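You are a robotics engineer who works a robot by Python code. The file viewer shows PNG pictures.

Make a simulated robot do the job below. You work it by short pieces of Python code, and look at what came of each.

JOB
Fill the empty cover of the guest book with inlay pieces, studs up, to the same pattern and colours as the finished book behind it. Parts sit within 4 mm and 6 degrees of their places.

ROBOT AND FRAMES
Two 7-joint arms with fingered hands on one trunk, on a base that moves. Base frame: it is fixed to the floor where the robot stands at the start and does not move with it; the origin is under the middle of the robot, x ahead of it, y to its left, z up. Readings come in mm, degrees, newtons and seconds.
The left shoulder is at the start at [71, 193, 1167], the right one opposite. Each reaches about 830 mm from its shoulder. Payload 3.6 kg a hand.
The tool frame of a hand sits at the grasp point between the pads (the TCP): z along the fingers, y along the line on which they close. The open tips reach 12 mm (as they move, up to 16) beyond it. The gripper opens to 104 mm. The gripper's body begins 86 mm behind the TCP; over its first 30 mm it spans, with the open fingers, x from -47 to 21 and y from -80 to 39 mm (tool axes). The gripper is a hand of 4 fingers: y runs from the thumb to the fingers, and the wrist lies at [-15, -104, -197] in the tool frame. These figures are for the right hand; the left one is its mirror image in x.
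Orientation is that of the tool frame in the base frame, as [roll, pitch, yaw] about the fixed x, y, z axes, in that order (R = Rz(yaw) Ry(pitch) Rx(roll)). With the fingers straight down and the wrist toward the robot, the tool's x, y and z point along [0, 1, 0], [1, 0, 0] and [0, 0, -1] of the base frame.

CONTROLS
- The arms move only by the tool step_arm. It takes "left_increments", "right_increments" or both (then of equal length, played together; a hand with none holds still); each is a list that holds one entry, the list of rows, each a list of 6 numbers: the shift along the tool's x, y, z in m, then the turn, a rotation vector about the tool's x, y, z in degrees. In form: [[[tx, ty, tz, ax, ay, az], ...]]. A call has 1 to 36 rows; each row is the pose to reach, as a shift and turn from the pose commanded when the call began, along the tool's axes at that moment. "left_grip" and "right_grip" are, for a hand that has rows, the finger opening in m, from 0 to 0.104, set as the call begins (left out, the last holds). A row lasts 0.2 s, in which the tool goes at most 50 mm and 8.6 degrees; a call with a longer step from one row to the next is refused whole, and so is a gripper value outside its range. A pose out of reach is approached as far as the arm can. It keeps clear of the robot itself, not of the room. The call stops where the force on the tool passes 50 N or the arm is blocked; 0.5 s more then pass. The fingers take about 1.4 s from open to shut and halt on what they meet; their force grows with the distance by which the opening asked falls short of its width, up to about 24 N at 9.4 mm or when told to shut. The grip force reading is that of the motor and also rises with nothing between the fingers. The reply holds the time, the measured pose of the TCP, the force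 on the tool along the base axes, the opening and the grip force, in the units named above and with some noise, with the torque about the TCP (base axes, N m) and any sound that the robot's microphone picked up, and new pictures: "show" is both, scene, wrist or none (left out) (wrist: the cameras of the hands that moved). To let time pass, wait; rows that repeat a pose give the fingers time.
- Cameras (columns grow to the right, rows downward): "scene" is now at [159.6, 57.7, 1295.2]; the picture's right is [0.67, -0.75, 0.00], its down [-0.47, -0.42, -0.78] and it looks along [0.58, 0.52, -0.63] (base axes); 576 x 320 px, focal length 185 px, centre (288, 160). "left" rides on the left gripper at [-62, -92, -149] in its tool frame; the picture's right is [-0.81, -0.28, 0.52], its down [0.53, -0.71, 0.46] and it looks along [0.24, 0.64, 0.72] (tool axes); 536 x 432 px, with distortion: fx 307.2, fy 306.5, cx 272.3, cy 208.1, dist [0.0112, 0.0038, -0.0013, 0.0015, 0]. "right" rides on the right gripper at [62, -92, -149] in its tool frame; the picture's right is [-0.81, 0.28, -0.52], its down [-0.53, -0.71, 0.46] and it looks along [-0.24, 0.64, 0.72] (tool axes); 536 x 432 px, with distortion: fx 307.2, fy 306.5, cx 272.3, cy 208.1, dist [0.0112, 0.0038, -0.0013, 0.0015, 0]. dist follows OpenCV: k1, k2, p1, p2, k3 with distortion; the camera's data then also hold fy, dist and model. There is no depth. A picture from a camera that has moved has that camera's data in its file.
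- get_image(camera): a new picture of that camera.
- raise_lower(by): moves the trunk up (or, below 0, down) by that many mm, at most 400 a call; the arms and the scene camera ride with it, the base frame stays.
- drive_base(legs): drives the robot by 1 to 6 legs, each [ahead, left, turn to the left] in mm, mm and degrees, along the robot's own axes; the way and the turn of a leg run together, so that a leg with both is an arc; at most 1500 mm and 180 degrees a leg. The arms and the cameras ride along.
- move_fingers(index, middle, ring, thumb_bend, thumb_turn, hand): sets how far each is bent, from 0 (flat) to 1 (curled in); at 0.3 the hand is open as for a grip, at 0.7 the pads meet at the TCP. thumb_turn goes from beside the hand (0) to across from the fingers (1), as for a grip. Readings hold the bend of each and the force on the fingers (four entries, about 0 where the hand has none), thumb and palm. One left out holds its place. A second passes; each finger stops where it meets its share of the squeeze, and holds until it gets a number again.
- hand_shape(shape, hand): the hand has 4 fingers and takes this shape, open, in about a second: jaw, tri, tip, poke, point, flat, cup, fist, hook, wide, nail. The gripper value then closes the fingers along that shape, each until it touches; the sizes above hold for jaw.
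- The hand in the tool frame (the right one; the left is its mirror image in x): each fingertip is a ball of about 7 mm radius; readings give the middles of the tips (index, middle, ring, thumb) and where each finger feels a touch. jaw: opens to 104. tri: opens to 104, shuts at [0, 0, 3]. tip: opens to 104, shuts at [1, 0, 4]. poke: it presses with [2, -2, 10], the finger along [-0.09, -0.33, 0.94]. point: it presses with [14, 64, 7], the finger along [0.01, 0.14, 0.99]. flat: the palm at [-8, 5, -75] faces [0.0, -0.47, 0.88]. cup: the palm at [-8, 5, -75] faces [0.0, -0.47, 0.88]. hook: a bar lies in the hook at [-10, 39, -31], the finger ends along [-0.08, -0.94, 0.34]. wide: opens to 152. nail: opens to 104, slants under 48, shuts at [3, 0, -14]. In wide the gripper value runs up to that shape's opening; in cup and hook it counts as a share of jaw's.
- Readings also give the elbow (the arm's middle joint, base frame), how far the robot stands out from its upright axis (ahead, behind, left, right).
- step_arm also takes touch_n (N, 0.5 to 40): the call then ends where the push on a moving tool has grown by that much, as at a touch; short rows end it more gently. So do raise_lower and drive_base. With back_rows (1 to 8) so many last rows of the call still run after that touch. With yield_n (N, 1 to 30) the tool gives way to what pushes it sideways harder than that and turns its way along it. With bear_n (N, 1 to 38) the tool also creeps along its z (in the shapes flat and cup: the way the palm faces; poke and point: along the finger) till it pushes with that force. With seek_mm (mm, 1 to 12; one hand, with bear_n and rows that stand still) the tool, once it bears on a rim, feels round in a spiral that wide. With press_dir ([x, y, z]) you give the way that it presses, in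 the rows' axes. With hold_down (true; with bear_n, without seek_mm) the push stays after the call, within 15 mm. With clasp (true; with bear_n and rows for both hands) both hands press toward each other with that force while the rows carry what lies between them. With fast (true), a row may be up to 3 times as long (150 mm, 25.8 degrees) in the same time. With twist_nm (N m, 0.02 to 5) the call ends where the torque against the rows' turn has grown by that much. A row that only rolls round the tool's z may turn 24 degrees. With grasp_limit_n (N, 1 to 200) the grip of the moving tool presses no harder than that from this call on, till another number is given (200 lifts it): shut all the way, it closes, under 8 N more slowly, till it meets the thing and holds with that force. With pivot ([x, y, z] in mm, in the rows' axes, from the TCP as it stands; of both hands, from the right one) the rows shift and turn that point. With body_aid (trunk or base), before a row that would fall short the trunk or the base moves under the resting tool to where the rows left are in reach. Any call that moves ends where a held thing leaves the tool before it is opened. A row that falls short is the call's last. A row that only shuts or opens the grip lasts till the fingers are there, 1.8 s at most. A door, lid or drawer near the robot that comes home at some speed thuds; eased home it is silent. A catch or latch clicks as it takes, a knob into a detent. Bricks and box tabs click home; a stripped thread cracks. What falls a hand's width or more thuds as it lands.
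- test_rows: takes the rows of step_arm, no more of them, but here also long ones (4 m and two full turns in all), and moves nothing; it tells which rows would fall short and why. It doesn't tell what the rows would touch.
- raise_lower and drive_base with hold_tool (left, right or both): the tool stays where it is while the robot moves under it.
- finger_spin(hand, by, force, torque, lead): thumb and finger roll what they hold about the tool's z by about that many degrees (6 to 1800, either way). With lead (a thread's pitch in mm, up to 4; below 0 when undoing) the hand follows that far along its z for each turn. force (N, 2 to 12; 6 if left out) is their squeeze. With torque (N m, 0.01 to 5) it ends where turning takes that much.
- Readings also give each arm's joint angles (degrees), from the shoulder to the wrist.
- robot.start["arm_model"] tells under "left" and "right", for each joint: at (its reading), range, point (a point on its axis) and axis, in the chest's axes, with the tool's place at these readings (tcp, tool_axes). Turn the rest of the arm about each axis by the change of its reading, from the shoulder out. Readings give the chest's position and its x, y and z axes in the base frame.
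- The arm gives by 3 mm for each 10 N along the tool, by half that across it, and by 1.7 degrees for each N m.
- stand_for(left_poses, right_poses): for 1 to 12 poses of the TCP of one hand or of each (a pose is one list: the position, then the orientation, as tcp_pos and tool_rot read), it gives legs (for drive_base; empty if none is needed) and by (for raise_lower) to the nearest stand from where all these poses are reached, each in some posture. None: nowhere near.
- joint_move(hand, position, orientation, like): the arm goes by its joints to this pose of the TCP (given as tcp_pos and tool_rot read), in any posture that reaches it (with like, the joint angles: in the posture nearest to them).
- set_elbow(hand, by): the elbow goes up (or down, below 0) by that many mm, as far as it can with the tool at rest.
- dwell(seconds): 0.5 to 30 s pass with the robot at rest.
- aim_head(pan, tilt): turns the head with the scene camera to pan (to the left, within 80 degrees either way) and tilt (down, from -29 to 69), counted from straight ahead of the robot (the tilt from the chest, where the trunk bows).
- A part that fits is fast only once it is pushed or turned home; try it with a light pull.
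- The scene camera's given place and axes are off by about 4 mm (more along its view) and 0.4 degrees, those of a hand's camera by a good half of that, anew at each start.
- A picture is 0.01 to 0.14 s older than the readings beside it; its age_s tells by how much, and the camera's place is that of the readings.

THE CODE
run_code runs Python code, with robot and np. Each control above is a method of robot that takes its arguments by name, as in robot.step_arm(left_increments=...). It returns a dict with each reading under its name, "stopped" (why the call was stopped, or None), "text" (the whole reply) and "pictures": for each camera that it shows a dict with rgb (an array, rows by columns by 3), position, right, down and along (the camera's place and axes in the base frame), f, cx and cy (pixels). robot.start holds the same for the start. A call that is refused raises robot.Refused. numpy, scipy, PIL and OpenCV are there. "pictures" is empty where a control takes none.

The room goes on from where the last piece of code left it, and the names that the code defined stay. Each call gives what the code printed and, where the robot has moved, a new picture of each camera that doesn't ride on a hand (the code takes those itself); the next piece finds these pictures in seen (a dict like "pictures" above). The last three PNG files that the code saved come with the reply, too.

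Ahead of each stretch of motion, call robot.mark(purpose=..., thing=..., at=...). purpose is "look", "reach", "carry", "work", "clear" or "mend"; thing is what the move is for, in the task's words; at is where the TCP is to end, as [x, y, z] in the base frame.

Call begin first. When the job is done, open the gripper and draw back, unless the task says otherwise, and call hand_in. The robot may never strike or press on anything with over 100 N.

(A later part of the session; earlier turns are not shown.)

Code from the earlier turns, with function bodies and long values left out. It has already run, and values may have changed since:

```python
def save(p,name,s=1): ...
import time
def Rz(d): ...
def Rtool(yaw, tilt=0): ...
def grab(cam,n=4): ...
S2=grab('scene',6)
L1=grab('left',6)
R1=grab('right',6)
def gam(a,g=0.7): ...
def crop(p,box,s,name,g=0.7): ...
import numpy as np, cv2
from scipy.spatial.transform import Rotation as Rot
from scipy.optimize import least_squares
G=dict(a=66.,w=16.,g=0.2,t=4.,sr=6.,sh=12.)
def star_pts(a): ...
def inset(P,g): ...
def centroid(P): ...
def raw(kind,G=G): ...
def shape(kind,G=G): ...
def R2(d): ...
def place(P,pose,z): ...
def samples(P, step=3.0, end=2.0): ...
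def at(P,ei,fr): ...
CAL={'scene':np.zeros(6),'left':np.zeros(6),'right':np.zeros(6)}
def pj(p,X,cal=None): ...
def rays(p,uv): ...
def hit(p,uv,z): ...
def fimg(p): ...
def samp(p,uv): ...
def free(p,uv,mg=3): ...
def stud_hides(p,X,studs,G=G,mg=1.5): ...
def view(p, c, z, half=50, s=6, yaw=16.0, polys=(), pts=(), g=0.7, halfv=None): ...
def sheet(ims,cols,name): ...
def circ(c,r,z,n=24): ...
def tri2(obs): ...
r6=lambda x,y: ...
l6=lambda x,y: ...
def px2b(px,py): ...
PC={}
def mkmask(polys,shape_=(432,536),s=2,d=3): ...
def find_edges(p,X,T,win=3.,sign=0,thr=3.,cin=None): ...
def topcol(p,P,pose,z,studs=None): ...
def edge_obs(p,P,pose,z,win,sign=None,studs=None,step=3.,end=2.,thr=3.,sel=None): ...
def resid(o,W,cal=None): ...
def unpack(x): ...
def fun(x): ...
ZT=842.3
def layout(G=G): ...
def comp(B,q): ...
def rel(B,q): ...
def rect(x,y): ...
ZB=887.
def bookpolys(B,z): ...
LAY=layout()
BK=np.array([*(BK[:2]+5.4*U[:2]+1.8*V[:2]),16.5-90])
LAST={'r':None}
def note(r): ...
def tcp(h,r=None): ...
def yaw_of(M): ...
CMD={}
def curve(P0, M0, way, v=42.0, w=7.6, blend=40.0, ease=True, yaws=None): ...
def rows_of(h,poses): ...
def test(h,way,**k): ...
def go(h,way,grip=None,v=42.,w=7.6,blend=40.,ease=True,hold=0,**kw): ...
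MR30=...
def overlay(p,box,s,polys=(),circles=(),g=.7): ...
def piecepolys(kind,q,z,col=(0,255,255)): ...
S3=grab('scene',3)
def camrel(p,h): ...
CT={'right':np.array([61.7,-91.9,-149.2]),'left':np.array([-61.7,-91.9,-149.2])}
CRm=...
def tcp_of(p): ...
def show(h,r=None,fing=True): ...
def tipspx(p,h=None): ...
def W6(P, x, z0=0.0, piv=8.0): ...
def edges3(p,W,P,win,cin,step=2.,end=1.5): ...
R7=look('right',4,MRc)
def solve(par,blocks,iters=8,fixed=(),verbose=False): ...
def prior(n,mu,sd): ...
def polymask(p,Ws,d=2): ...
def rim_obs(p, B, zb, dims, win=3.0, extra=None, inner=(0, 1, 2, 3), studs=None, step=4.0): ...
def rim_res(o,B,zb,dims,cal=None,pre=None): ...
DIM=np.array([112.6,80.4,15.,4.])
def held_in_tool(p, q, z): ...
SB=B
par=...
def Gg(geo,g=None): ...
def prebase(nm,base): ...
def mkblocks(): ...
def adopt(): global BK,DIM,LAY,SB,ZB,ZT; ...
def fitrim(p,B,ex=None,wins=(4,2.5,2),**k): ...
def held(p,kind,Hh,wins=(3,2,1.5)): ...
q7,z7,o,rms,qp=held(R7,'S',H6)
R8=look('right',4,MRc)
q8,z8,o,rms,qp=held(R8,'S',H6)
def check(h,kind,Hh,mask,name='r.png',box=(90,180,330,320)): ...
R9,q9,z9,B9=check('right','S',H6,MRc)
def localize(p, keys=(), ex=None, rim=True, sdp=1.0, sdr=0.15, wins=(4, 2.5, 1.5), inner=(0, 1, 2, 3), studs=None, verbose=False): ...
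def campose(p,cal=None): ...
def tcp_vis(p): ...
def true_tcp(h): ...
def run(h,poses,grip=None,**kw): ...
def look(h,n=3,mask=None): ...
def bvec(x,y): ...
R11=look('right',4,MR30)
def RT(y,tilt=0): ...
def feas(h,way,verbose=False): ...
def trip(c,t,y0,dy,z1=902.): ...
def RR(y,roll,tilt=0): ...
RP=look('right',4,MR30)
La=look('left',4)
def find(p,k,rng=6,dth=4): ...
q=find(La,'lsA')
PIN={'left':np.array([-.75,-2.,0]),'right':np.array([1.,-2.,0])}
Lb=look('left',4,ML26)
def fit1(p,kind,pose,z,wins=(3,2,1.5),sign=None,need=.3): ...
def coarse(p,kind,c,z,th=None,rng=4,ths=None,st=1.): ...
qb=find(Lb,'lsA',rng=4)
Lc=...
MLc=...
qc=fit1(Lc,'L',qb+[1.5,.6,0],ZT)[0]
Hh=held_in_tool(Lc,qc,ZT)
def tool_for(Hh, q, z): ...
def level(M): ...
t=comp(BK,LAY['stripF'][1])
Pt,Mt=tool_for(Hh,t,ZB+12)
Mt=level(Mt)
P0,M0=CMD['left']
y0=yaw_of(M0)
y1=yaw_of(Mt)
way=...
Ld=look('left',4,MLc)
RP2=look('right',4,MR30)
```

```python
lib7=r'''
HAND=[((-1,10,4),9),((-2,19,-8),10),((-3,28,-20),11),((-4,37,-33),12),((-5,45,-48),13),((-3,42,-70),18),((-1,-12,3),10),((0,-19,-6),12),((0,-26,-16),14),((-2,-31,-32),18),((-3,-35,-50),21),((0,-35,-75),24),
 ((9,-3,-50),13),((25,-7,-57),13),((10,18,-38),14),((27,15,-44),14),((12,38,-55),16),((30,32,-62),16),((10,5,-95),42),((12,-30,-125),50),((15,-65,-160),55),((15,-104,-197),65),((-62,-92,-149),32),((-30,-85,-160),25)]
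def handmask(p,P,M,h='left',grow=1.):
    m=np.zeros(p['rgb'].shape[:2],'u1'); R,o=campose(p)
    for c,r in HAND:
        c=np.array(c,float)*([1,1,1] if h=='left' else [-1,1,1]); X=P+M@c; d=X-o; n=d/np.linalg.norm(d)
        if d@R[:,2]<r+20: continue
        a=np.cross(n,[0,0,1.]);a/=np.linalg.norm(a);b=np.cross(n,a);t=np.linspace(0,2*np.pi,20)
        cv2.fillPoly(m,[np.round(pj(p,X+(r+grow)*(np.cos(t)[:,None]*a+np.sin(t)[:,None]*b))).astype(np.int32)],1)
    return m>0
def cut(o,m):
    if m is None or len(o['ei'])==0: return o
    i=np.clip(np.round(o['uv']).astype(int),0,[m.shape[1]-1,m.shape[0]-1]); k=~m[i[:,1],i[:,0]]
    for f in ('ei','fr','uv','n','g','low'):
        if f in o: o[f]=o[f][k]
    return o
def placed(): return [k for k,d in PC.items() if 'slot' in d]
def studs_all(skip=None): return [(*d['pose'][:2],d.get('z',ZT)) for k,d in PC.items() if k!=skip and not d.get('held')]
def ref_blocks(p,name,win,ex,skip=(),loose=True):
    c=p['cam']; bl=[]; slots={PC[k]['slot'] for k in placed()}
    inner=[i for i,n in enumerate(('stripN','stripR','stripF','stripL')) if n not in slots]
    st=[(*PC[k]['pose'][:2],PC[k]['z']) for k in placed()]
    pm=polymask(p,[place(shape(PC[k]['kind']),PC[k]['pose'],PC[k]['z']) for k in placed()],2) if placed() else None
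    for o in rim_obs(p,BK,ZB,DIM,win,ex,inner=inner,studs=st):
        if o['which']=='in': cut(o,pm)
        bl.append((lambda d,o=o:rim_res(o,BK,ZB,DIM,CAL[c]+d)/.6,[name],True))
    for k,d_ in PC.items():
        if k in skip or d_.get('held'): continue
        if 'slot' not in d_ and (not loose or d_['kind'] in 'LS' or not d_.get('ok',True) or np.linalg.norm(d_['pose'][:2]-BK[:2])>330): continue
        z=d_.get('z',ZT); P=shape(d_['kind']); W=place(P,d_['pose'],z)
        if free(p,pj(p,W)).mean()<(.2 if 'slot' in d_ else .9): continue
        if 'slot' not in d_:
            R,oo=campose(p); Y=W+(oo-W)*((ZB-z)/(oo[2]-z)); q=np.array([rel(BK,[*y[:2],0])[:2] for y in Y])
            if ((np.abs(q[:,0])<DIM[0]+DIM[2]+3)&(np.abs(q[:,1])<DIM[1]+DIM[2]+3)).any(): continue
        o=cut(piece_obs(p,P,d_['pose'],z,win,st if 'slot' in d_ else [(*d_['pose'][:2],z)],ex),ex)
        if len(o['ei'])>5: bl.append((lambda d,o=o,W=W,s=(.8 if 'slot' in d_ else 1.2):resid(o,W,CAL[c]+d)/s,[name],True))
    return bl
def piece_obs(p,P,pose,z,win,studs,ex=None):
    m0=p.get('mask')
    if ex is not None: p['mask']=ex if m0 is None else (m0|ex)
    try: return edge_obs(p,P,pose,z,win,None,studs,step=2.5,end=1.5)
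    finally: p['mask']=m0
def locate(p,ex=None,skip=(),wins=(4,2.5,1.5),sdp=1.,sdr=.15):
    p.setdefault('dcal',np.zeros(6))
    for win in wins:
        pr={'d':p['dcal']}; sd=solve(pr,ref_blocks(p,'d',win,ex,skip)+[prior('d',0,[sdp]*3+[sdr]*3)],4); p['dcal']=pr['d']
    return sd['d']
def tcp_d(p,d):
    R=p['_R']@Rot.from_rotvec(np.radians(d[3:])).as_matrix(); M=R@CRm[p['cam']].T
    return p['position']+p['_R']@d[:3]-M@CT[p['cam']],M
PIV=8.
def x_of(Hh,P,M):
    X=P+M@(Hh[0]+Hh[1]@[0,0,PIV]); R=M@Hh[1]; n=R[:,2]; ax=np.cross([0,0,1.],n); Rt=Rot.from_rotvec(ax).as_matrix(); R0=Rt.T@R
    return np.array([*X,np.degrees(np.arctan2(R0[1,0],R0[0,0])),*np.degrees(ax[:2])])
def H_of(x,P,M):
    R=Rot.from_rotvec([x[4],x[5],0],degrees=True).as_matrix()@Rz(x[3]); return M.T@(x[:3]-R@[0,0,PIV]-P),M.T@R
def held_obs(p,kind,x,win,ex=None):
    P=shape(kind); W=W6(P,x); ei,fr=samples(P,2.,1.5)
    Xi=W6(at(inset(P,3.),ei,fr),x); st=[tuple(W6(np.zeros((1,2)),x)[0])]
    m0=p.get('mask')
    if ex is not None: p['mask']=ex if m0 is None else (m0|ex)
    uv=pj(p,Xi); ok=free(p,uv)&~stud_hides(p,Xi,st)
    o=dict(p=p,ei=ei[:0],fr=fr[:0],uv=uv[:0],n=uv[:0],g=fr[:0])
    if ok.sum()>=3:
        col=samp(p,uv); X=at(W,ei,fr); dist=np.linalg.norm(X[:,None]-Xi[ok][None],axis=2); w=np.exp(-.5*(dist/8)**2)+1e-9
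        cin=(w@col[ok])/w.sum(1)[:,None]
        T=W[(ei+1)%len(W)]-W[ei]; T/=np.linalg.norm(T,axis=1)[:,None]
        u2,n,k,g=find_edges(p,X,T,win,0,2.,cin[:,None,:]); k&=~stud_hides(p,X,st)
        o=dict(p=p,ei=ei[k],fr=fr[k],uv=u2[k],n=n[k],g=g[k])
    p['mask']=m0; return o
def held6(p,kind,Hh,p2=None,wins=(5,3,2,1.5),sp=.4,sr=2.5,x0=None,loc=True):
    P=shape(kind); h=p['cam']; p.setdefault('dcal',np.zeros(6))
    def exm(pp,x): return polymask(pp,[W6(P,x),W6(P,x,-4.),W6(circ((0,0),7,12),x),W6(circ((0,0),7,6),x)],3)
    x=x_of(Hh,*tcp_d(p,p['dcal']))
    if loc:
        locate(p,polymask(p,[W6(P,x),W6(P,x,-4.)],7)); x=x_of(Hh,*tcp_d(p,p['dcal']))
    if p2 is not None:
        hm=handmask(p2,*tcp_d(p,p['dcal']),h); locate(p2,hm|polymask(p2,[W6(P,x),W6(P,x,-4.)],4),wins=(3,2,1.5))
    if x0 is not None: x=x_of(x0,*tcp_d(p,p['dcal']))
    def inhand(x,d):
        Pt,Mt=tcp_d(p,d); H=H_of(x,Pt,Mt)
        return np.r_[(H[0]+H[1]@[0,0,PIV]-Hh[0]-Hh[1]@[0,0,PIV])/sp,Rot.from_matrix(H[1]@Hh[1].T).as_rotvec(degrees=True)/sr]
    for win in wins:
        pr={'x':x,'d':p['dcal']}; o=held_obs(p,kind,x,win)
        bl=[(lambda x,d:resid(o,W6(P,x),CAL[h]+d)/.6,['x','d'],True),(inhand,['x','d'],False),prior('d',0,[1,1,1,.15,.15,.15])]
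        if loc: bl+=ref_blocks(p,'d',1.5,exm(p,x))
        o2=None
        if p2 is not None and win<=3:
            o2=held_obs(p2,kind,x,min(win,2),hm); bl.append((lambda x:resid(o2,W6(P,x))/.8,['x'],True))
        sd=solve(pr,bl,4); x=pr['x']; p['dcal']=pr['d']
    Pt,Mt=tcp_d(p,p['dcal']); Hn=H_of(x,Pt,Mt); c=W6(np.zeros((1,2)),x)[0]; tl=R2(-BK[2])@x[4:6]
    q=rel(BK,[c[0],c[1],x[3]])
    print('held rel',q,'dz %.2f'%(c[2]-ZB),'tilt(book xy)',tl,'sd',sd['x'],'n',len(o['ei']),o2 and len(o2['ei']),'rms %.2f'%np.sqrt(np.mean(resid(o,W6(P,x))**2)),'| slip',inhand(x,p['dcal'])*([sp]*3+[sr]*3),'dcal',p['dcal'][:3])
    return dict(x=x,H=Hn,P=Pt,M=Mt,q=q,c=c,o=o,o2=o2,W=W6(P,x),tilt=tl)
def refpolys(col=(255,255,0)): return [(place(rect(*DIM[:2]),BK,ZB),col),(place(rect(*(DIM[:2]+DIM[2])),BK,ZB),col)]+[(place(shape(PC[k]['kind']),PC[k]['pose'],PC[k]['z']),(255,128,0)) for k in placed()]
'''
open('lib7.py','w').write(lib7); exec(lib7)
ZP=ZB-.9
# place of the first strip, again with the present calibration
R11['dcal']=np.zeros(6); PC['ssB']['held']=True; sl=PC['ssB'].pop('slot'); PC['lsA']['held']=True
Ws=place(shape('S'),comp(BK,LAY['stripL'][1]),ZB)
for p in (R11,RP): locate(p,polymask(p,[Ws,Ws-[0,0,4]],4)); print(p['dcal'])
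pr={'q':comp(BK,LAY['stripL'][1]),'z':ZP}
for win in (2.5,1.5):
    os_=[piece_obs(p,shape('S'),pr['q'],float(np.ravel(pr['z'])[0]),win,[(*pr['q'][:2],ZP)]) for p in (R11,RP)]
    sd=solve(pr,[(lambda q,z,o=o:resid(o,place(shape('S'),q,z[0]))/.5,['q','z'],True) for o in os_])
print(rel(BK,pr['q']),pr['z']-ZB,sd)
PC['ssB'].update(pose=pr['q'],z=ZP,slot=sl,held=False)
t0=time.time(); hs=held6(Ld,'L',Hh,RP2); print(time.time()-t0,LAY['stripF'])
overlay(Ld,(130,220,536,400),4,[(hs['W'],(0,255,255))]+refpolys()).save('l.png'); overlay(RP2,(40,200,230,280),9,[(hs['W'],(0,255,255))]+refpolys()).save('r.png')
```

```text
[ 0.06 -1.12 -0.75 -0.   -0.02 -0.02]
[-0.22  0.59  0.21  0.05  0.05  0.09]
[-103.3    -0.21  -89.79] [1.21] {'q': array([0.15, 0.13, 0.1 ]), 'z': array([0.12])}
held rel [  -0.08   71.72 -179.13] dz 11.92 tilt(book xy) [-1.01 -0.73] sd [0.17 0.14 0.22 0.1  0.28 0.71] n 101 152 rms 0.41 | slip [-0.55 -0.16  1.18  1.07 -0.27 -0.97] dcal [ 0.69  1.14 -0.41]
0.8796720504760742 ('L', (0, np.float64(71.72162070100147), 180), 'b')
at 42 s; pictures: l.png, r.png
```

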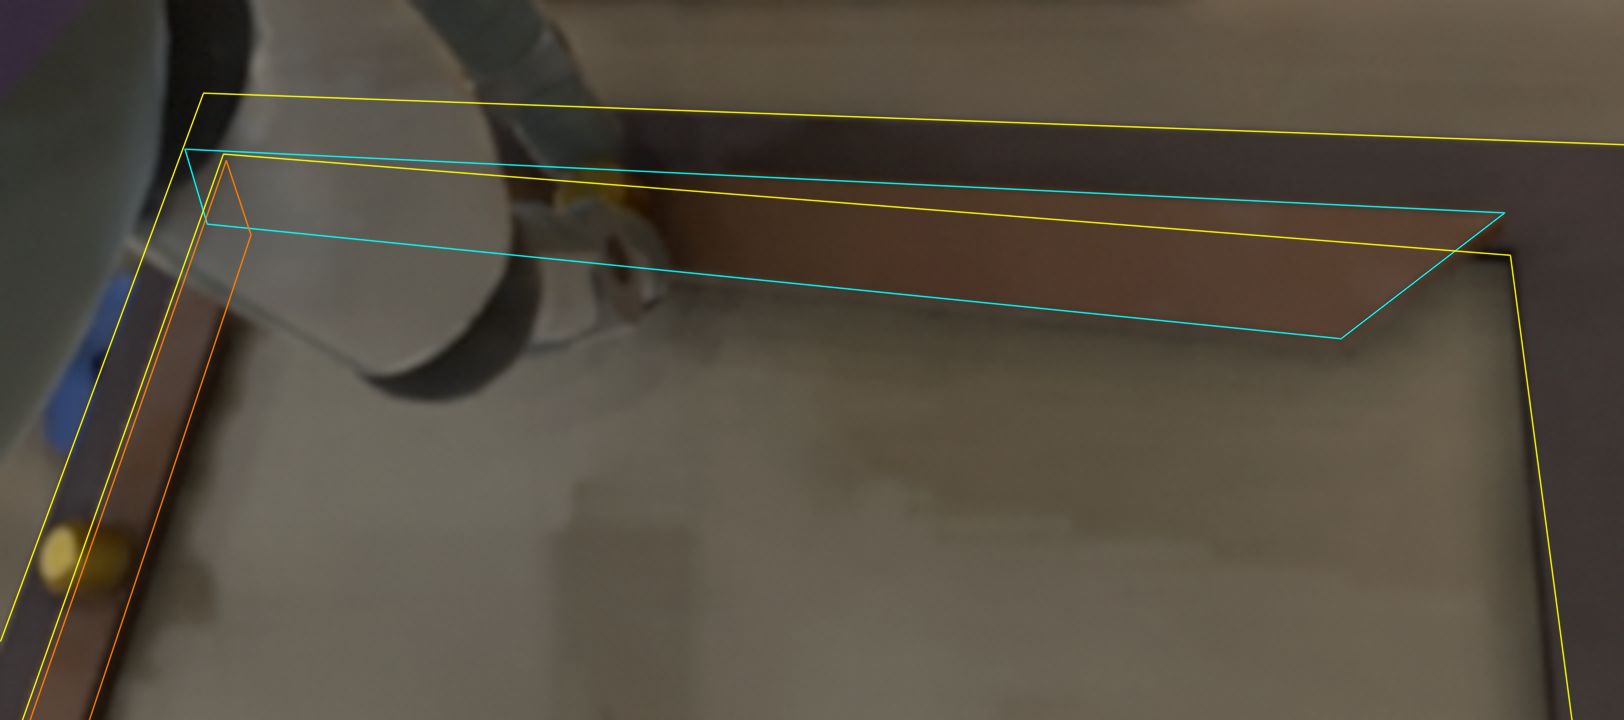

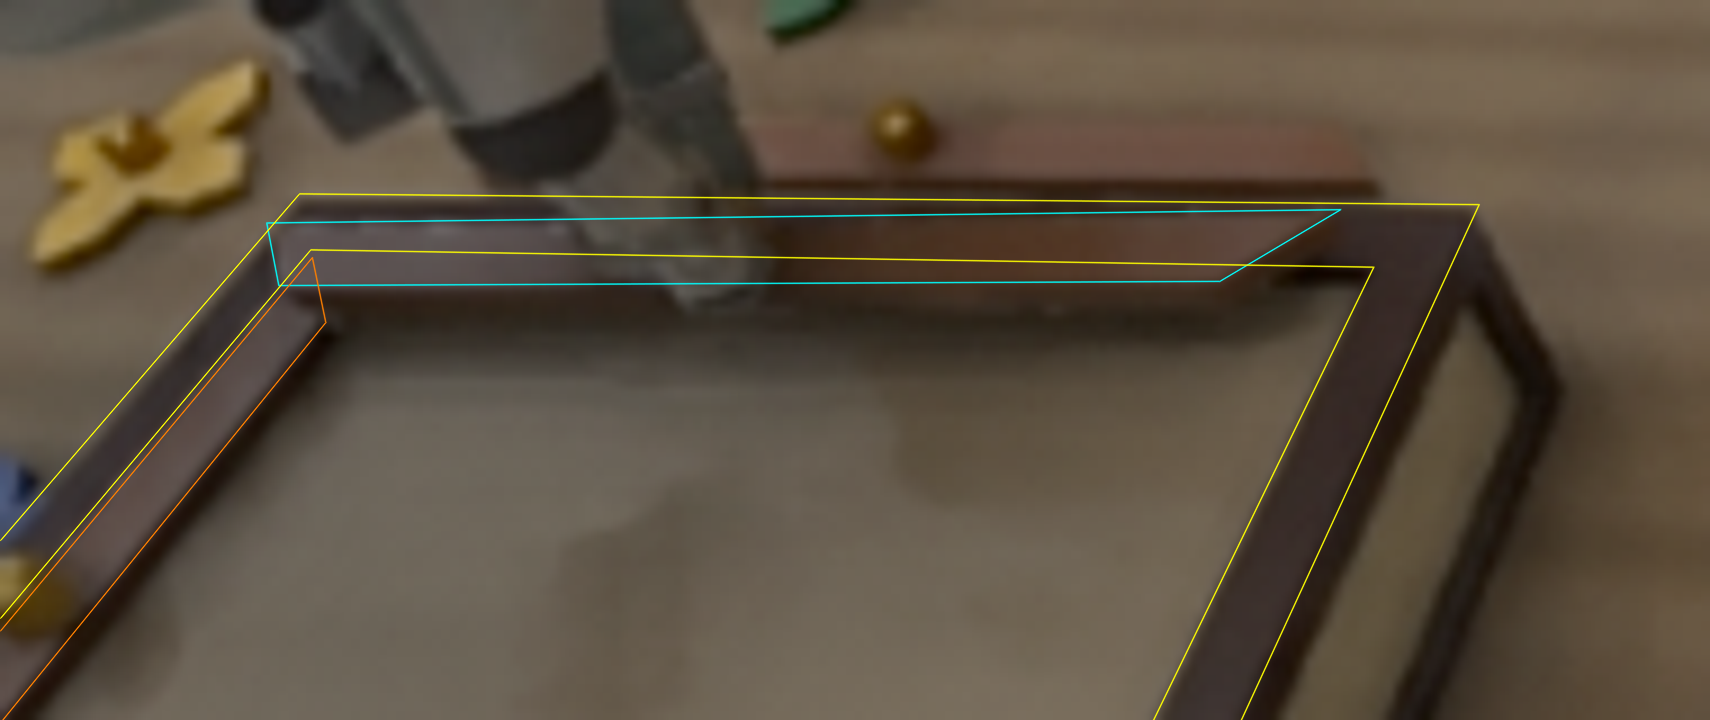

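```python
def rimlines(): return [(place(rect(*DIM[:2]),BK,ZB),(255,255,0)),(place(rect(*DIM[:2]),BK,ZB-DIM[3]),(255,0,0)),(place(rect(*(DIM[:2]+DIM[2])),BK,ZB),(255,255,0))]
ex=polymask(Ld,[hs['W'],hs['W']-[0,0,4]],3)
for o in rim_obs(Ld,BK,ZB,DIM,2.5,ex,inner=(0,1,2)):
    r_=rim_res(o,BK,ZB,DIM); print(o['which'],[(e,int((o['ei']==e).sum()),r_[o['ei']==e].mean().round(2)) for e in np.unique(o['ei'])])
R9['dcal']=np.zeros(6); Wh=place(shape('S'),q9,z9); sl=PC['ssB'].pop('slot'); PC['ssB']['held']=True; locate(R9,polymask(R9,[Wh,Wh-[0,0,4]],6)); PC['ssB'].update(slot=sl,held=False)
sheet([overlay(Ld,(476,245,536,305),12,rimlines(),g=.5),overlay(Ld,(476,245,536,305),12,g=.5),overlay(R9,(105,180,165,240),12,rimlines(),g=.5),overlay(R11,(100,225,160,285),12,rimlines(),g=.5)],2,'l.png')
```

```text
in [(np.int64(1), 13, np.float64(0.06))]
out [(np.int64(2), 33, np.float64(0.1)), (np.int64(3), 23, np.float64(-0.07))]
at 42 s; pictures: l.png
```

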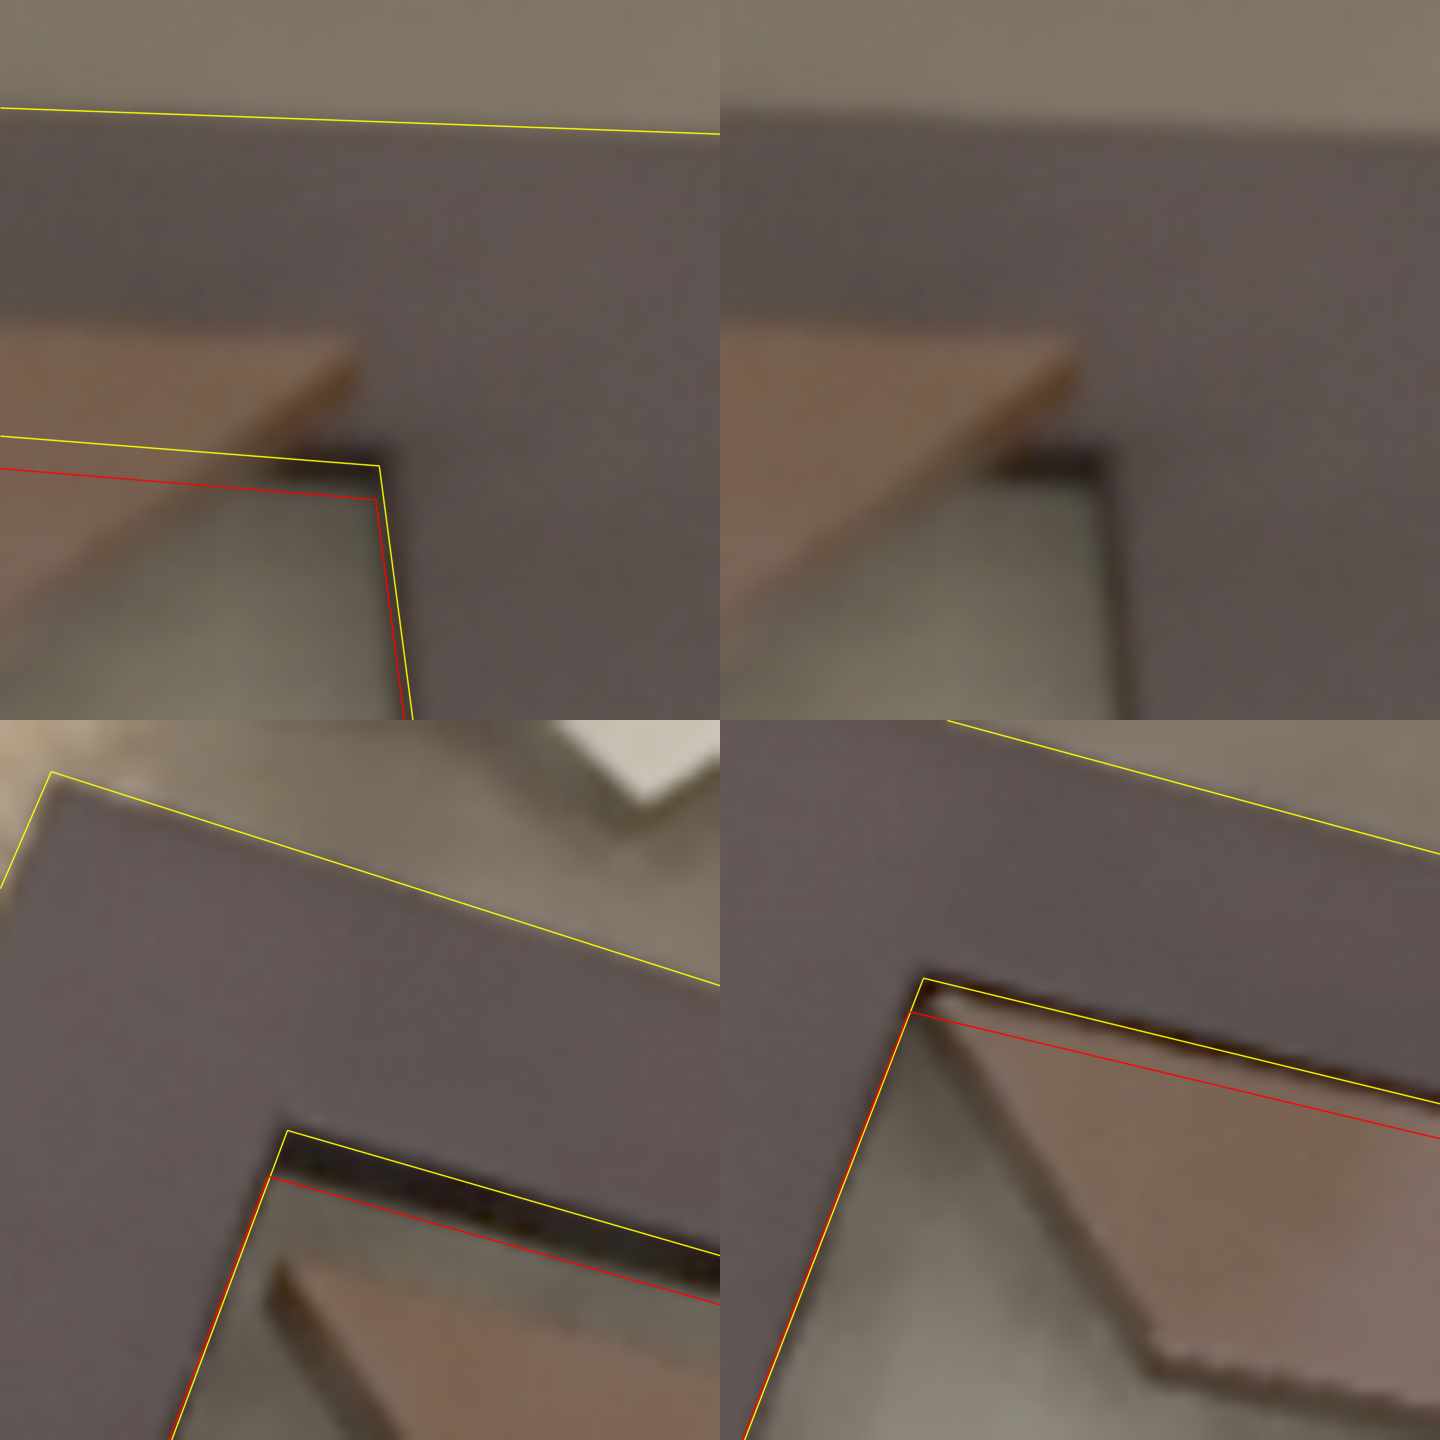

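```python
def fimg(p):
    if '_f2' not in p: p['_f2']=p['rgb'].astype('f4')
    return p['_f2']
def rim_obs(p,B,zb,dims,win=3.,extra=None,inner=(0,1,2,3),studs=None,step=4.):
    out=[]; R,o=campose(p)
    for which,P in (('in',rect(dims[0],dims[1])),('top',rect(dims[0],dims[1])),('out',rect(dims[0]+dims[2],dims[1]+dims[2]))):
        ei,fr=samples(P,step,3.); W=place(P,B,zb); X=at(W,ei,fr); T=W[(ei+1)%4]-W[ei]; T/=np.linalg.norm(T,axis=1)[:,None]
        N=np.c_[T[:,1],-T[:,0]]; side=((o-X)[:,:2]*N).sum(1)
        low=(side<0) if which=='in' else np.zeros(len(X),bool)
        X[low,2]-=dims[3]
        uv,n,ok,g=find_edges(p,X,T,win if which!='top' else min(win,1.8),-1 if which=='in' else 1,4. if which!='top' else 2.5)
        wall=np.abs(((pj(p,X-[0,0,dims[3]])-pj(p,X))*n).sum(1))
        if which=='out': ok&=side<-5
        else: ok&=np.isin(ei,inner)
        if which=='top': ok&=(side<0)&(wall>2.6)&(win<=2.5)
        if extra is not None: i=np.clip(np.round(uv).astype(int),0,[extra.shape[1]-1,extra.shape[0]-1]); ok&=~extra[i[:,1],i[:,0]]
        if studs is not None and len(studs): ok&=~stud_hides(p,X,studs)
        out.append(dict(p=p,ei=ei[ok],fr=fr[ok],uv=uv[ok],n=n[ok],low=low[ok],which='out' if which=='out' else 'in',tag=which))
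    return out
IM2={}; EX={}
def reg(nm,p,ex,inner=(0,1,2,3)):
    p['dcal']=np.zeros(6); IM2[nm]=p; EX[nm]=(ex,inner)
sl=PC['ssB'].pop('slot'); PC['ssB']['held']=True
for nm,p,qz in (('R7',R7,(q7,z7)),('R8',R8,(q8,z8)),('R9',R9,(q9,z9))):
    Wh=place(shape('S'),*qz); p['dcal']=np.zeros(6); reg(nm,p,polymask(p,[Wh,Wh-[0,0,4]],5))
for nm,p in (('R11',R11),('RP',RP)): reg(nm,p,polymask(p,[Ws,Ws-[0,0,4]],3),(0,1,2))
reg('Ld',Ld,polymask(Ld,[hs['W'],hs['W']-[0,0,4],Ws,Ws-[0,0,4]],3),(0,1,2))
reg('R1',R1,None); reg('L1',L1,None); reg('La',La,None); reg('Lb',Lb,None); reg('S2',S2,None); reg('S3',S3,None)
def collect():
    RO2=[];PO=[]
    for nm,p in IM2.items():
        ex,inner=EX[nm]
        if nm not in('L1','La','Lb'): RO2+=[(nm,o) for o in rim_obs(p,BK,ZB,DIM,2. if nm[0]!='S' else 1.2,ex,inner) if len(o['ei'])>2]
        for k,d in PC.items():
            if d['kind'] in 'LS' or k in('dhA','wqB'): continue
            W=place(shape(d['kind']),d['pose'],ZT)
            if free(p,pj(p,W)).mean()<.6: continue
            R,oo=campose(p); Y=W+(oo-W)*((ZB-ZT)/(oo[2]-ZT)); q=np.array([rel(BK,[*y[:2],0])[:2] for y in Y])
            if ((np.abs(q[:,0])<DIM[0]+DIM[2]+3)&(np.abs(q[:,1])<DIM[1]+DIM[2]+3)).any(): continue
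            if (oo[2]-ZT)/np.linalg.norm(oo-W[0])<.45: continue
            o=piece_obs(p,shape(d['kind']),d['pose'],ZT,2. if nm[0]!='S' else 1.2,[(*d['pose'][:2],ZT)],ex)
            if len(o['ei'])>.4*o['tot']: PO.append((k,nm,o))
    return RO2,PO
for nm,p in IM2.items():
    if nm[0]!='S' and nm not in('L1','La','Lb'): locate(p,EX[nm][0])
for rep in range(2):
    RO2,PO=collect()
    pr=dict(zt=ZT,zb=ZB,geo=[G['a'],G['w'],G['g']],dim=DIM,BK=BK,**{'cal'+c:CAL[c] for c in CAL},**{'im'+n:p['dcal'] for n,p in IM2.items()},**{k:PC[k]['pose'] for k in {k for k,_,_ in PO}})
    bl=[(lambda ps,zt,geo,cal,im,k=k,o=o:resid(o,place(shape(PC[k]['kind'],Gg(geo)),ps,zt[0]),cal+im)/.7,[k,'zt','geo','cal'+o['p']['cam'],'im'+nm],True) for k,nm,o in PO]
    bl+=[(lambda B,zb,dim,cal,im,o=o,s=(1.5 if nm[0]=='S' or nm=='RP' else .7):rim_res(o,B,zb[0],dim,cal+im)/s,['BK','zb','dim','cal'+o['p']['cam'],'im'+nm],True) for nm,o in RO2]
    bl+=[prior('cal'+c,par['cal'+c],[.9,.9,.9,.09,.09,.09]) for c in CAL]+[prior('geo',[64,15.5,.1],[.2,.1,.15]),prior('zt',845.7,.4)]+[prior('im'+n,0,[.7,.7,.7,.09,.09,.09]) for n in IM2]
    sd=solve(pr,bl,4)
    par.update({k:v for k,v in pr.items() if not k.startswith(('im','cal'))}); old={c:par['cal'+c] for c in CAL}; par.update({'cal'+c:pr['cal'+c] for c in CAL})
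    keep={k:dict(PC[k]) for k in('ssB',)}; adopt(); PC.update(keep); par.update({'cal'+c:old[c] for c in CAL})
    for n,p in IM2.items(): p['dcal']=pr['im'+n]
for n in pr:
    if n not in PC: print(n,pr[n],sd[n] if not n.startswith('im') else '')
for nm,o in RO2:
    r_=rim_res(o,BK,ZB,DIM); print(nm,o['tag'],[(int(e),int((o['ei']==e).sum()),float(r_[o['ei']==e].mean().round(2))) for e in np.unique(o['ei'])])
PC['ssB'].update(slot=sl,held=False)
```

```text
zt [845.38] [0.34]
zb [889.01] [0.37]
geo [63.97 15.5   0.01] [0.14 0.1  0.04]
dim [111.65  79.97  13.97   4.78] [0.16 0.13 0.05 0.1 ]
BK [588.77 180.94 -73.19] [0.37 0.38 0.06]
calscene [-2.74  2.18 -1.02  0.58 -0.03 -0.17] [0.6  0.6  0.64 0.06 0.06 0.06]
calleft [ 0.31 -0.69 -3.92 -0.17  0.1  -0.12] [0.55 0.47 0.5  0.06 0.07 0.06]
calright [-1.28  1.6  -1.58 -0.13  0.04 -0.06] [0.4  0.43 0.46 0.05 0.05 0.05]
imR7 [ 0.12 -0.07 -0.3  -0.   -0.04  0.02] 
imR8 [ 0.02  0.28  0.03  0.    0.03 -0.04] 
imR9 [ 0.85  1.28 -0.04 -0.02 -0.   -0.05] 
imR11 [-0.09 -1.19 -0.35  0.04 -0.04  0.01] 
imRP [-0.17 -0.1   0.35  0.    0.05  0.05] 
imLd [ 0.23  0.95 -0.2  -0.03  0.03  0.06] 
imR1 [-0.73 -0.03 -0.15 -0.01  0.   -0.  ] 
imL1 [ 0.4   0.31  0.69 -0.03  0.02 -0.01] 
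imLa [-0.71 -0.6  -0.52  0.06 -0.01 -0.02] 
imLb [-0.45 -0.15 -0.46  0.01 -0.02 -0.03] 
imS2 [-0.03  0.07 -0.14 -0.   -0.01 -0.02] 
imS3 [ 0.11  0.07 -0.13 -0.01 -0.01 -0.01] 
R7 in [(0, 22, 0.04), (2, 18, 0.24)]
R7 top [(2, 18, 0.26)]
R7 out [(0, 26, -0.02), (2, 19, -1.57), (3, 24, 0.07)]
R8 in [(0, 22, 0.03), (2, 18, -0.05)]
R8 top [(2, 18, -0.02)]
R8 out [(0, 26, -0.02), (2, 18, 0.03), (3, 23, 0.04)]
R9 in [(0, 20, -0.0), (2, 18, -0.15), (3, 10, -0.08)]
R9 top [(2, 18, -0.11), (3, 18, -0.56)]
R9 out [(0, 26, -0.02), (2, 17, 0.3), (3, 23, 0.26)]
R11 in [(0, 21, 0.1), (2, 15, 0.06)]
R11 top [(2, 15, 0.0)]
R11 out [(0, 25, -0.03), (2, 5, 0.26), (3, 32, -0.01)]
RP in [(0, 49, -0.07), (1, 38, -0.13), (2, 53, -0.18)]
RP out [(2, 18, 0.18), (3, 35, -0.03)]
Ld in [(1, 13, -0.01)]
Ld out [(2, 33, -0.01), (3, 22, -0.04)]
R1 in [(1, 21, -0.06), (2, 30, 0.07), (3, 28, 0.18)]
R1 out [(1, 24, 0.06), (2, 36, -0.05)]
S2 in [(0, 54, -0.03), (1, 38, 0.06), (2, 54, 0.06), (3, 38, 0.16)]
S2 out [(1, 43, 0.04), (2, 61, 0.1), (3, 45, -0.15)]
S3 in [(0, 54, -0.05), (1, 38, 0.04), (2, 54, 0.02), (3, 38, 0.2)]
S3 out [(1, 45, 0.08), (2, 58, 0.04), (3, 45, -0.2)]
at 42 s; pictures: none, as the robot has not moved
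```

```python
ZP=ZB-.8
R11['mask']=MR30
def refit_placed(k,ps,wins=(2.5,1.5),freez=False,exs=None):
    d=PC[k]; P=shape(d['kind']); pr={'q':d['pose'].copy(),'z':[ZP]}; st=[(*PC[j]['pose'][:2],ZP) for j in placed()]
    for win in wins:
        os_=[piece_obs(p,P,pr['q'],float(pr['z'][0]),win,st,None if exs is None else exs[i]) for i,p in enumerate(ps)]
        sd=solve(pr,[(lambda q,z,o=o,s=(.5 if np.linalg.norm(o['p']['position'][:2]-d['pose'][:2])<200 else 1.):resid(o,place(P,q,z[0]))/s,['q','z'],True) for o in os_ if len(o['ei'])]+[prior('q',d['pose'],[3,3,4]),prior('z',ZP,3. if freez else .01)])
    e=rel(BK,pr['q'])-LAY[d['slot']][1]; per={'s':45,'c':90}.get(d['kind'],360); e[2]=(e[2]+per/2)%per-per/2
    return pr['q'],pr['z'][0]-ZP,e,sd['q'],[len(o['ei']) for o in os_]
print(refit_placed('ssB',[R11,RP],freez=True)); out=refit_placed('ssB',[R11,Ld],freez=True); print(out)
out=refit_placed('ssB',[R11]); print(out); PC['ssB'].update(pose=out[0],z=ZP)
Lc['dcal']=np.zeros(6); qc=fit1(Lc,'L',qc,ZT)[0]; Hh=held_in_tool(Lc,qc,ZT); print(Hh[0])
hs=held6(Ld,'L',Hh,RP2,sp=.6)
```

```text
(array([ 559.04,  279.76, -162.91]), np.float64(1.9744818616915154), array([0.52, 0.11, 0.28]), array([0.16, 0.15, 0.12]), [60, 115])
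(array([ 559.06,  279.66, -162.93]), np.float64(2.2215880530949335), array([0.62, 0.11, 0.27]), array([0.16, 0.16, 0.12]), [60, 67])
(array([ 558.96,  280.44, -162.95]), np.float64(6.993908743879729e-05), array([-0.15,  0.24,  0.24]), array([0.16, 0.12, 0.13]), [60])
[ 0.49 -0.85 11.73]
held rel [  -0.22   71.57 -179.3 ] dz 12.10 tilt(book xy) [-2.12 -0.9 ] sd [0.17 0.15 0.23 0.1  0.28 0.69] n 99 154 rms 0.40 | slip [-0.58 -0.18  0.43  2.04  0.39 -0.95] dcal [ 0.23  0.92 -0.18]
at 42 s; pictures: none, as the robot has not moved
```

```python
g0=dict(G,g=0.); ps=dict(R1=R1,L1=L1,La=La,Lb=Lb,Ld=Ld,RP=RP,R7=R7)
pr={'B':SB.copy(),'zs':[ZB],'zr':[ZB],'a':[G['a']],**{'d'+n:p['dcal'].copy() for n,p in ps.items()}}
for win in (3,2,1.5):
    bl=[]; B=pr['B']; zs=pr['zs'][0]; studs=[(*comp(B,q_)[:2],zs) for k,q_,c in LAY.values()]
    for nm,p in ps.items():
        c=p['cam']; bl.append(prior('d'+nm,p['dcal'],[.4,.4,.4,.05,.05,.05]))
        if nm in('R7',): continue
        for n,(k,q_,col) in LAY.items():
            if k in 'LS' or col=='d' or nm in('Ld','RP'): continue
            o=edge_obs(p,shape(k,g0),comp(B,q_),zs,win,0,studs,step=2.)
            if k!='c':
                keep=np.isin(o['ei'],{'h':[8],'q':[0,5],'s':[]}[k])
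                for f_ in ('ei','fr','uv','n'): o[f_]=o[f_][keep]
            if len(o['ei']): bl.append((lambda B,zs,a,d,n=n,o=o,c=c:resid(o,place(shape(LAY[n][0],dict(g0,a=a[0])),comp(B,layout(dict(g0,a=a[0]))[n][1]),zs[0]),CAL[c]+d)/.7,['B','zs','a','d'+nm],True))
        for o in rim_obs(p,B,pr['zr'][0],DIM,win,None,inner=(),studs=studs):
            if len(o['ei'])>3 and nm not in('Ld','RP'): bl.append((lambda B,zr,d,o=o,c=c:rim_res(o,B,zr[0],DIM,CAL[c]+d)/.8,['B','zr','d'+nm],True))
    sd=solve(pr,bl,4)
print({k:(pr[k],sd[k]) for k in('B','zs','zr','a')},ZB)
B=pr['B']; zs=pr['zs'][0]
pol=[(place(shape(k,dict(G,a=pr['a'][0])),comp(B,q_),zs),(0,255,255)) for k,q_,c in layout(dict(G,a=pr['a'][0])).values()]+[(place(rect(*DIM[:2]),B,pr['zr'][0]),(255,255,0)),(place(rect(*(DIM[:2]+DIM[2])),B,pr['zr'][0]),(255,255,0))]
sheet([overlay(La,(95,325,355,432),6,pol,g=.55),overlay(La,(95,325,355,432),6,g=.55)],1,'l.png')
sheet([overlay(Ld,(105,270,215,432),5,g=.55),overlay(RP,(0,210,110,330),7,g=.55)],2,'r.png')
```

```text
{'B': (array([857.63, 633.59, -73.18]), array([0.58, 0.5 , 0.06])), 'zs': (array([890.47]), array([0.58])), 'zr': (array([888.97]), array([0.47])), 'a': (array([63.83]), array([0.12]))} 889.0109791916709
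at 42 s; pictures: l.png, r.png
```

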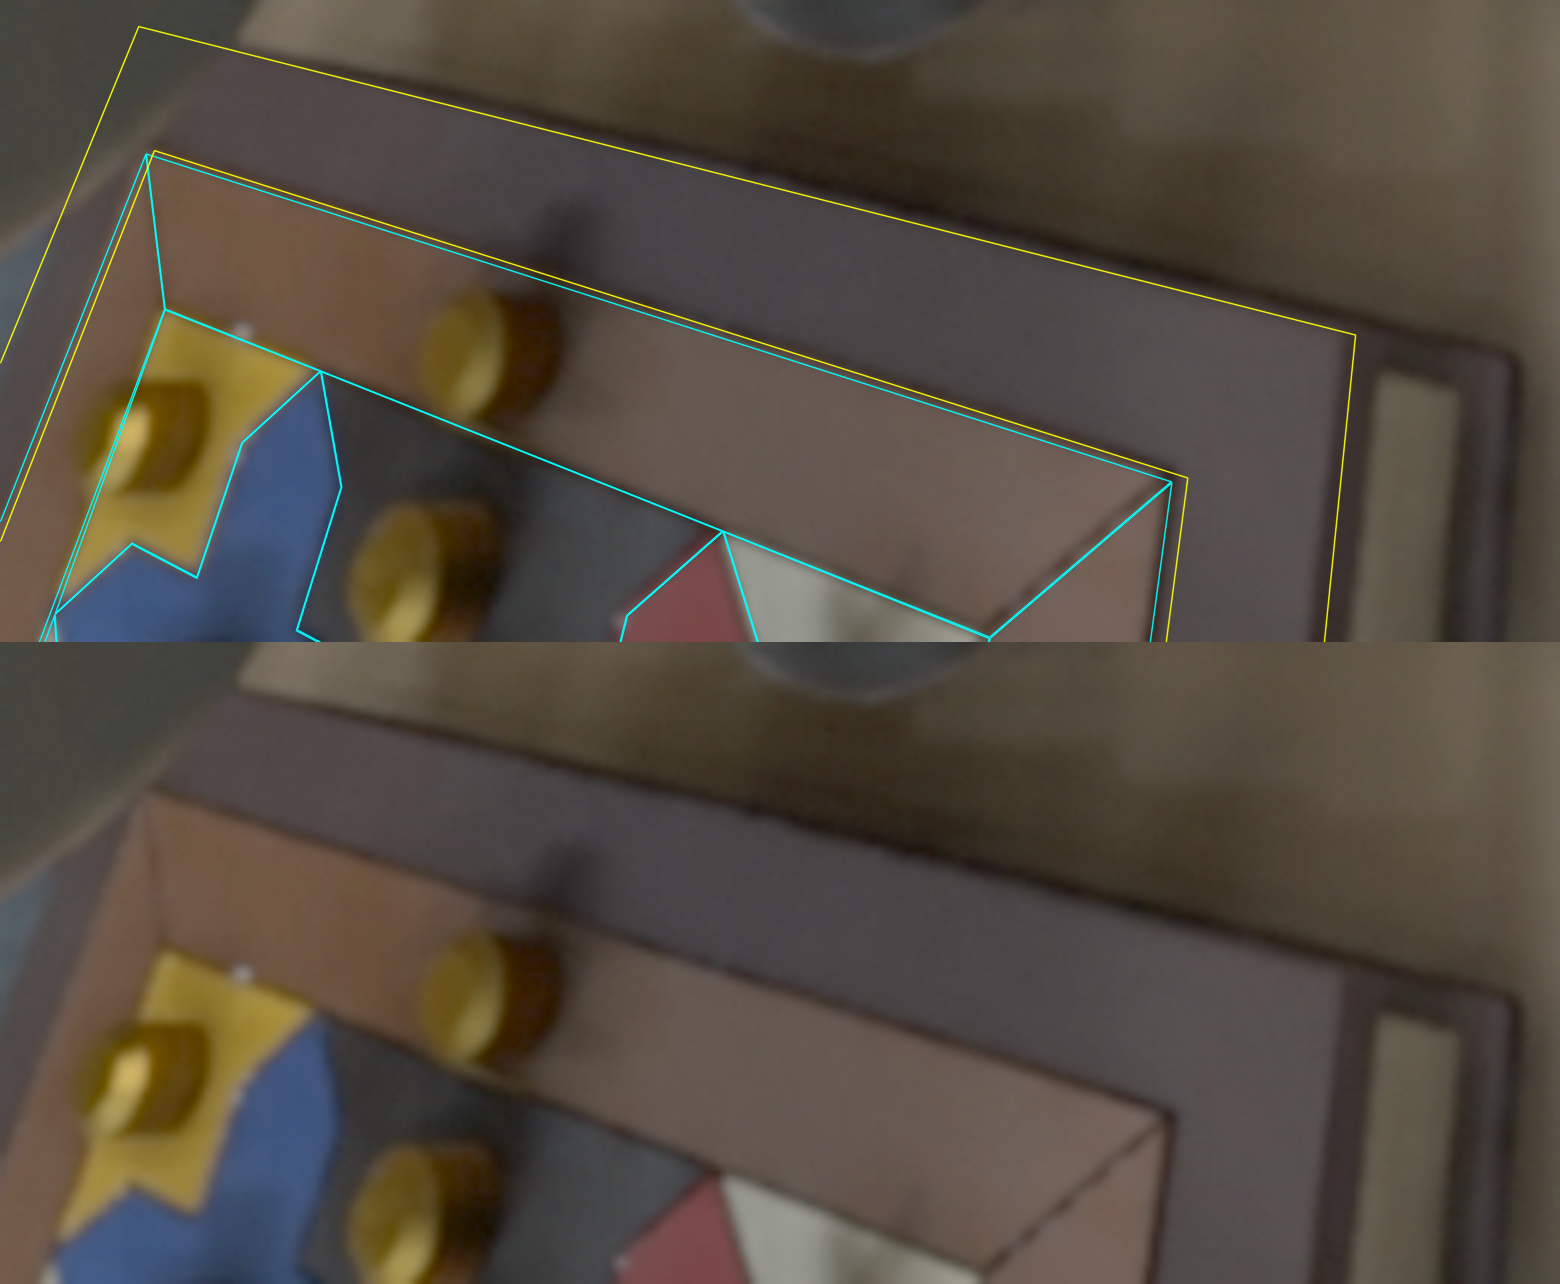

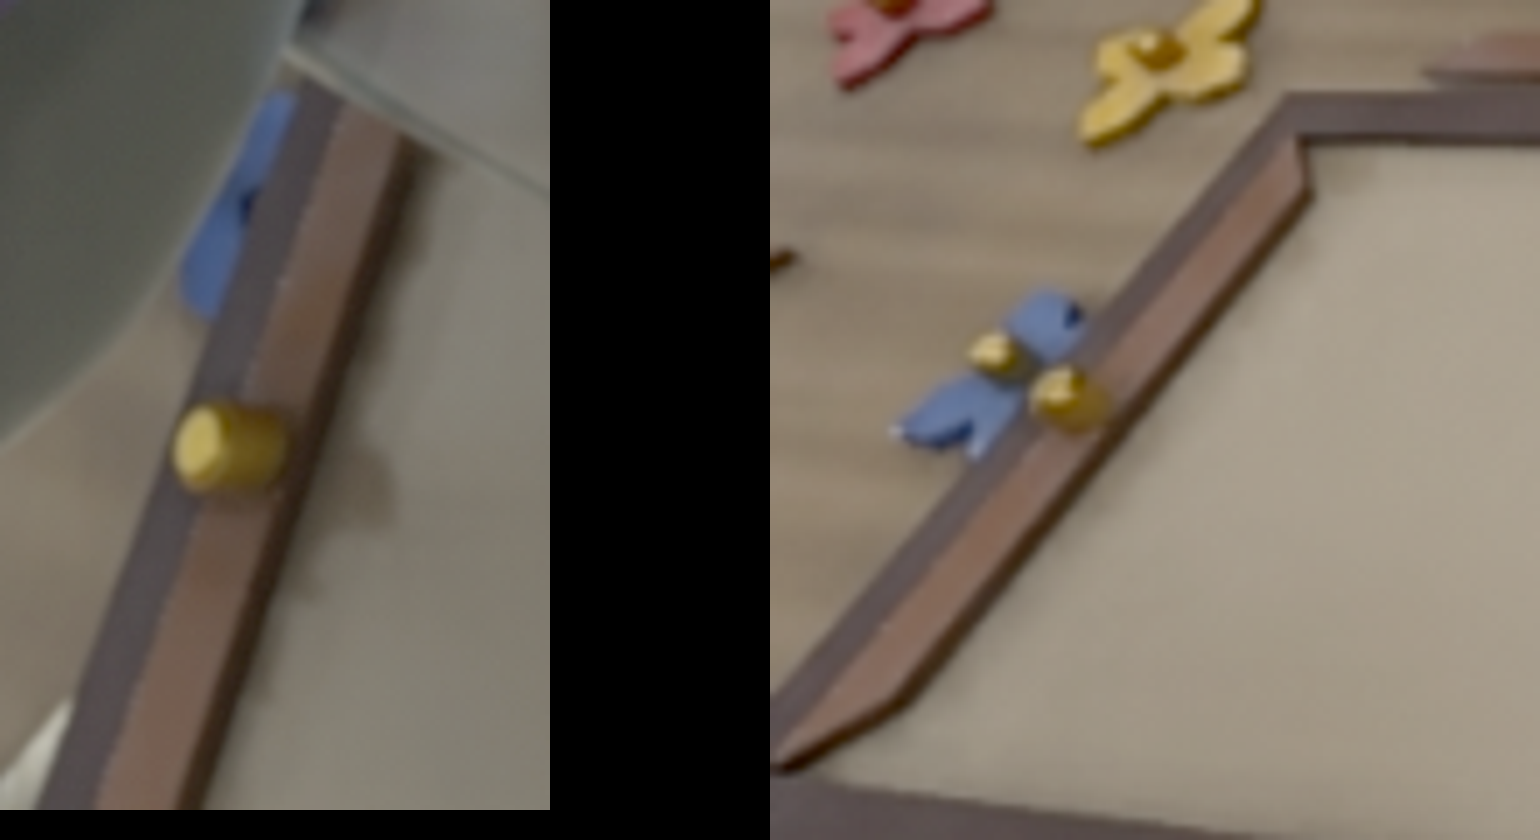

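```python
ZP=ZB+1.4; G.update(a=63.85,w=15.55,g=.08); LAY=layout()
out=refit_placed('ssB',[R11,RP,Ld]); print(out); PC['ssB'].update(pose=out[0],z=ZP)
hs=held6(Ld,'L',Hh,RP2,sp=.6)
def aim(hs,q,dz,h='left',lev=0.,per=360):
    # command that brings the held piece to book pose q with its top dz above the rim; relative to the present command
    dth=(q[2]-hs['q'][2]+per/2)%per-per/2
    dR=Rz(dth)@Rot.from_rotvec([-lev*hs['x'][4],-lev*hs['x'][5],0],degrees=True).as_matrix()
    c=hs['c']; c2=np.r_[comp(BK,q)[:2],ZB+dz]; P2=c2+dR@(hs['P']-c)
    P0,M0=hs['cmd']; return P0+(P2-hs['P']),dR@M0
def measure(kind,Hh,h='left',mask=None,use2=True,draw=True,box=None,**k):
    p=look(h,4,MLc if mask is None else mask); p2=look('right',3,MR30) if use2 and h=='left' else None
    if p2 is not None and 'RPd' in globals(): p2['dcal']=RPd.copy()
    hs=held6(p,kind,Hh,p2,**k); hs['cmd']=CMD[h]; hs['p']=p; hs['p2']=p2
    if draw:
        bx=box or ((130,220,536,400) if kind in 'LS' else (210,190,390,350)); s=4 if kind in 'LS' else 5
        a=[overlay(p,bx,s,[(hs['W'],(0,255,255))]+refpolys()),overlay(p,bx,s)]
        sheet(a,1 if kind in 'LS' else 2,'l.png')
        if p2 is not None: crop(p2,(0,200,230,360),5,'r.png')
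    return hs
hs['cmd']=CMD['left']
P,M=aim(hs,(0.2,71.0,179.65),7.0); print(P-CMD['left'][0])
go('left',[(P,M)],v=3,hold=1)
h2=measure('L',hs['H'],sp=.3,sr=1.5)
```

```text
(array([ 558.91,  279.6 , -162.95]), np.float64(-0.00012874498327164474), array([ 0.47, -0.06,  0.24]), array([0.16, 0.09, 0.1 ]), [60, 116, 68])
held rel [  -0.04   71.43 -179.27] dz 12.71 tilt(book xy) [-2.31 -0.74] sd [0.17 0.15 0.23 0.1  0.28 0.68] n 99 153 rms 0.40 | slip [-0.71 -0.38 -0.1   2.1   0.65 -0.99] dcal [ 0.09  0.92 -0.25]
[-0.32 -0.37 -5.71]
left t 43.0  pos [659.6  202.17 907.21] yaw 50.0 err [ 1.51 -0.38 -0.23] [0.16 0.02 0.29] rd [ 0.   -0.37  0.19] F [0.7, -0.4, -0.3] open 8.5 grip 6.4
   q [93.0, 7.3, -97.6, 99.2, 44.9, -110.0, 132.8] elbow [531.7, 412.8, 1143.4] ff [6.0, 6.0] tips [[-1.7, 9.6, 3.9], [-0.7, -12.4, 2.6]]
   >> left joints allow a turn about the tool's z of: [110.0, -50.0]
held rel [   0.54   71.28 -179.97] dz 6.71 tilt(book xy) [-2.59 -0.71] sd [0.16 0.14 0.22 0.09 0.25 0.6 ] n 102 150 rms 0.29 | slip [-0.02  0.01 -0.1   0.23  0.07 -0.03] dcal [-1.08  0.99 -0.22]
at 43 s; pictures: scene, l.png, r.png
```

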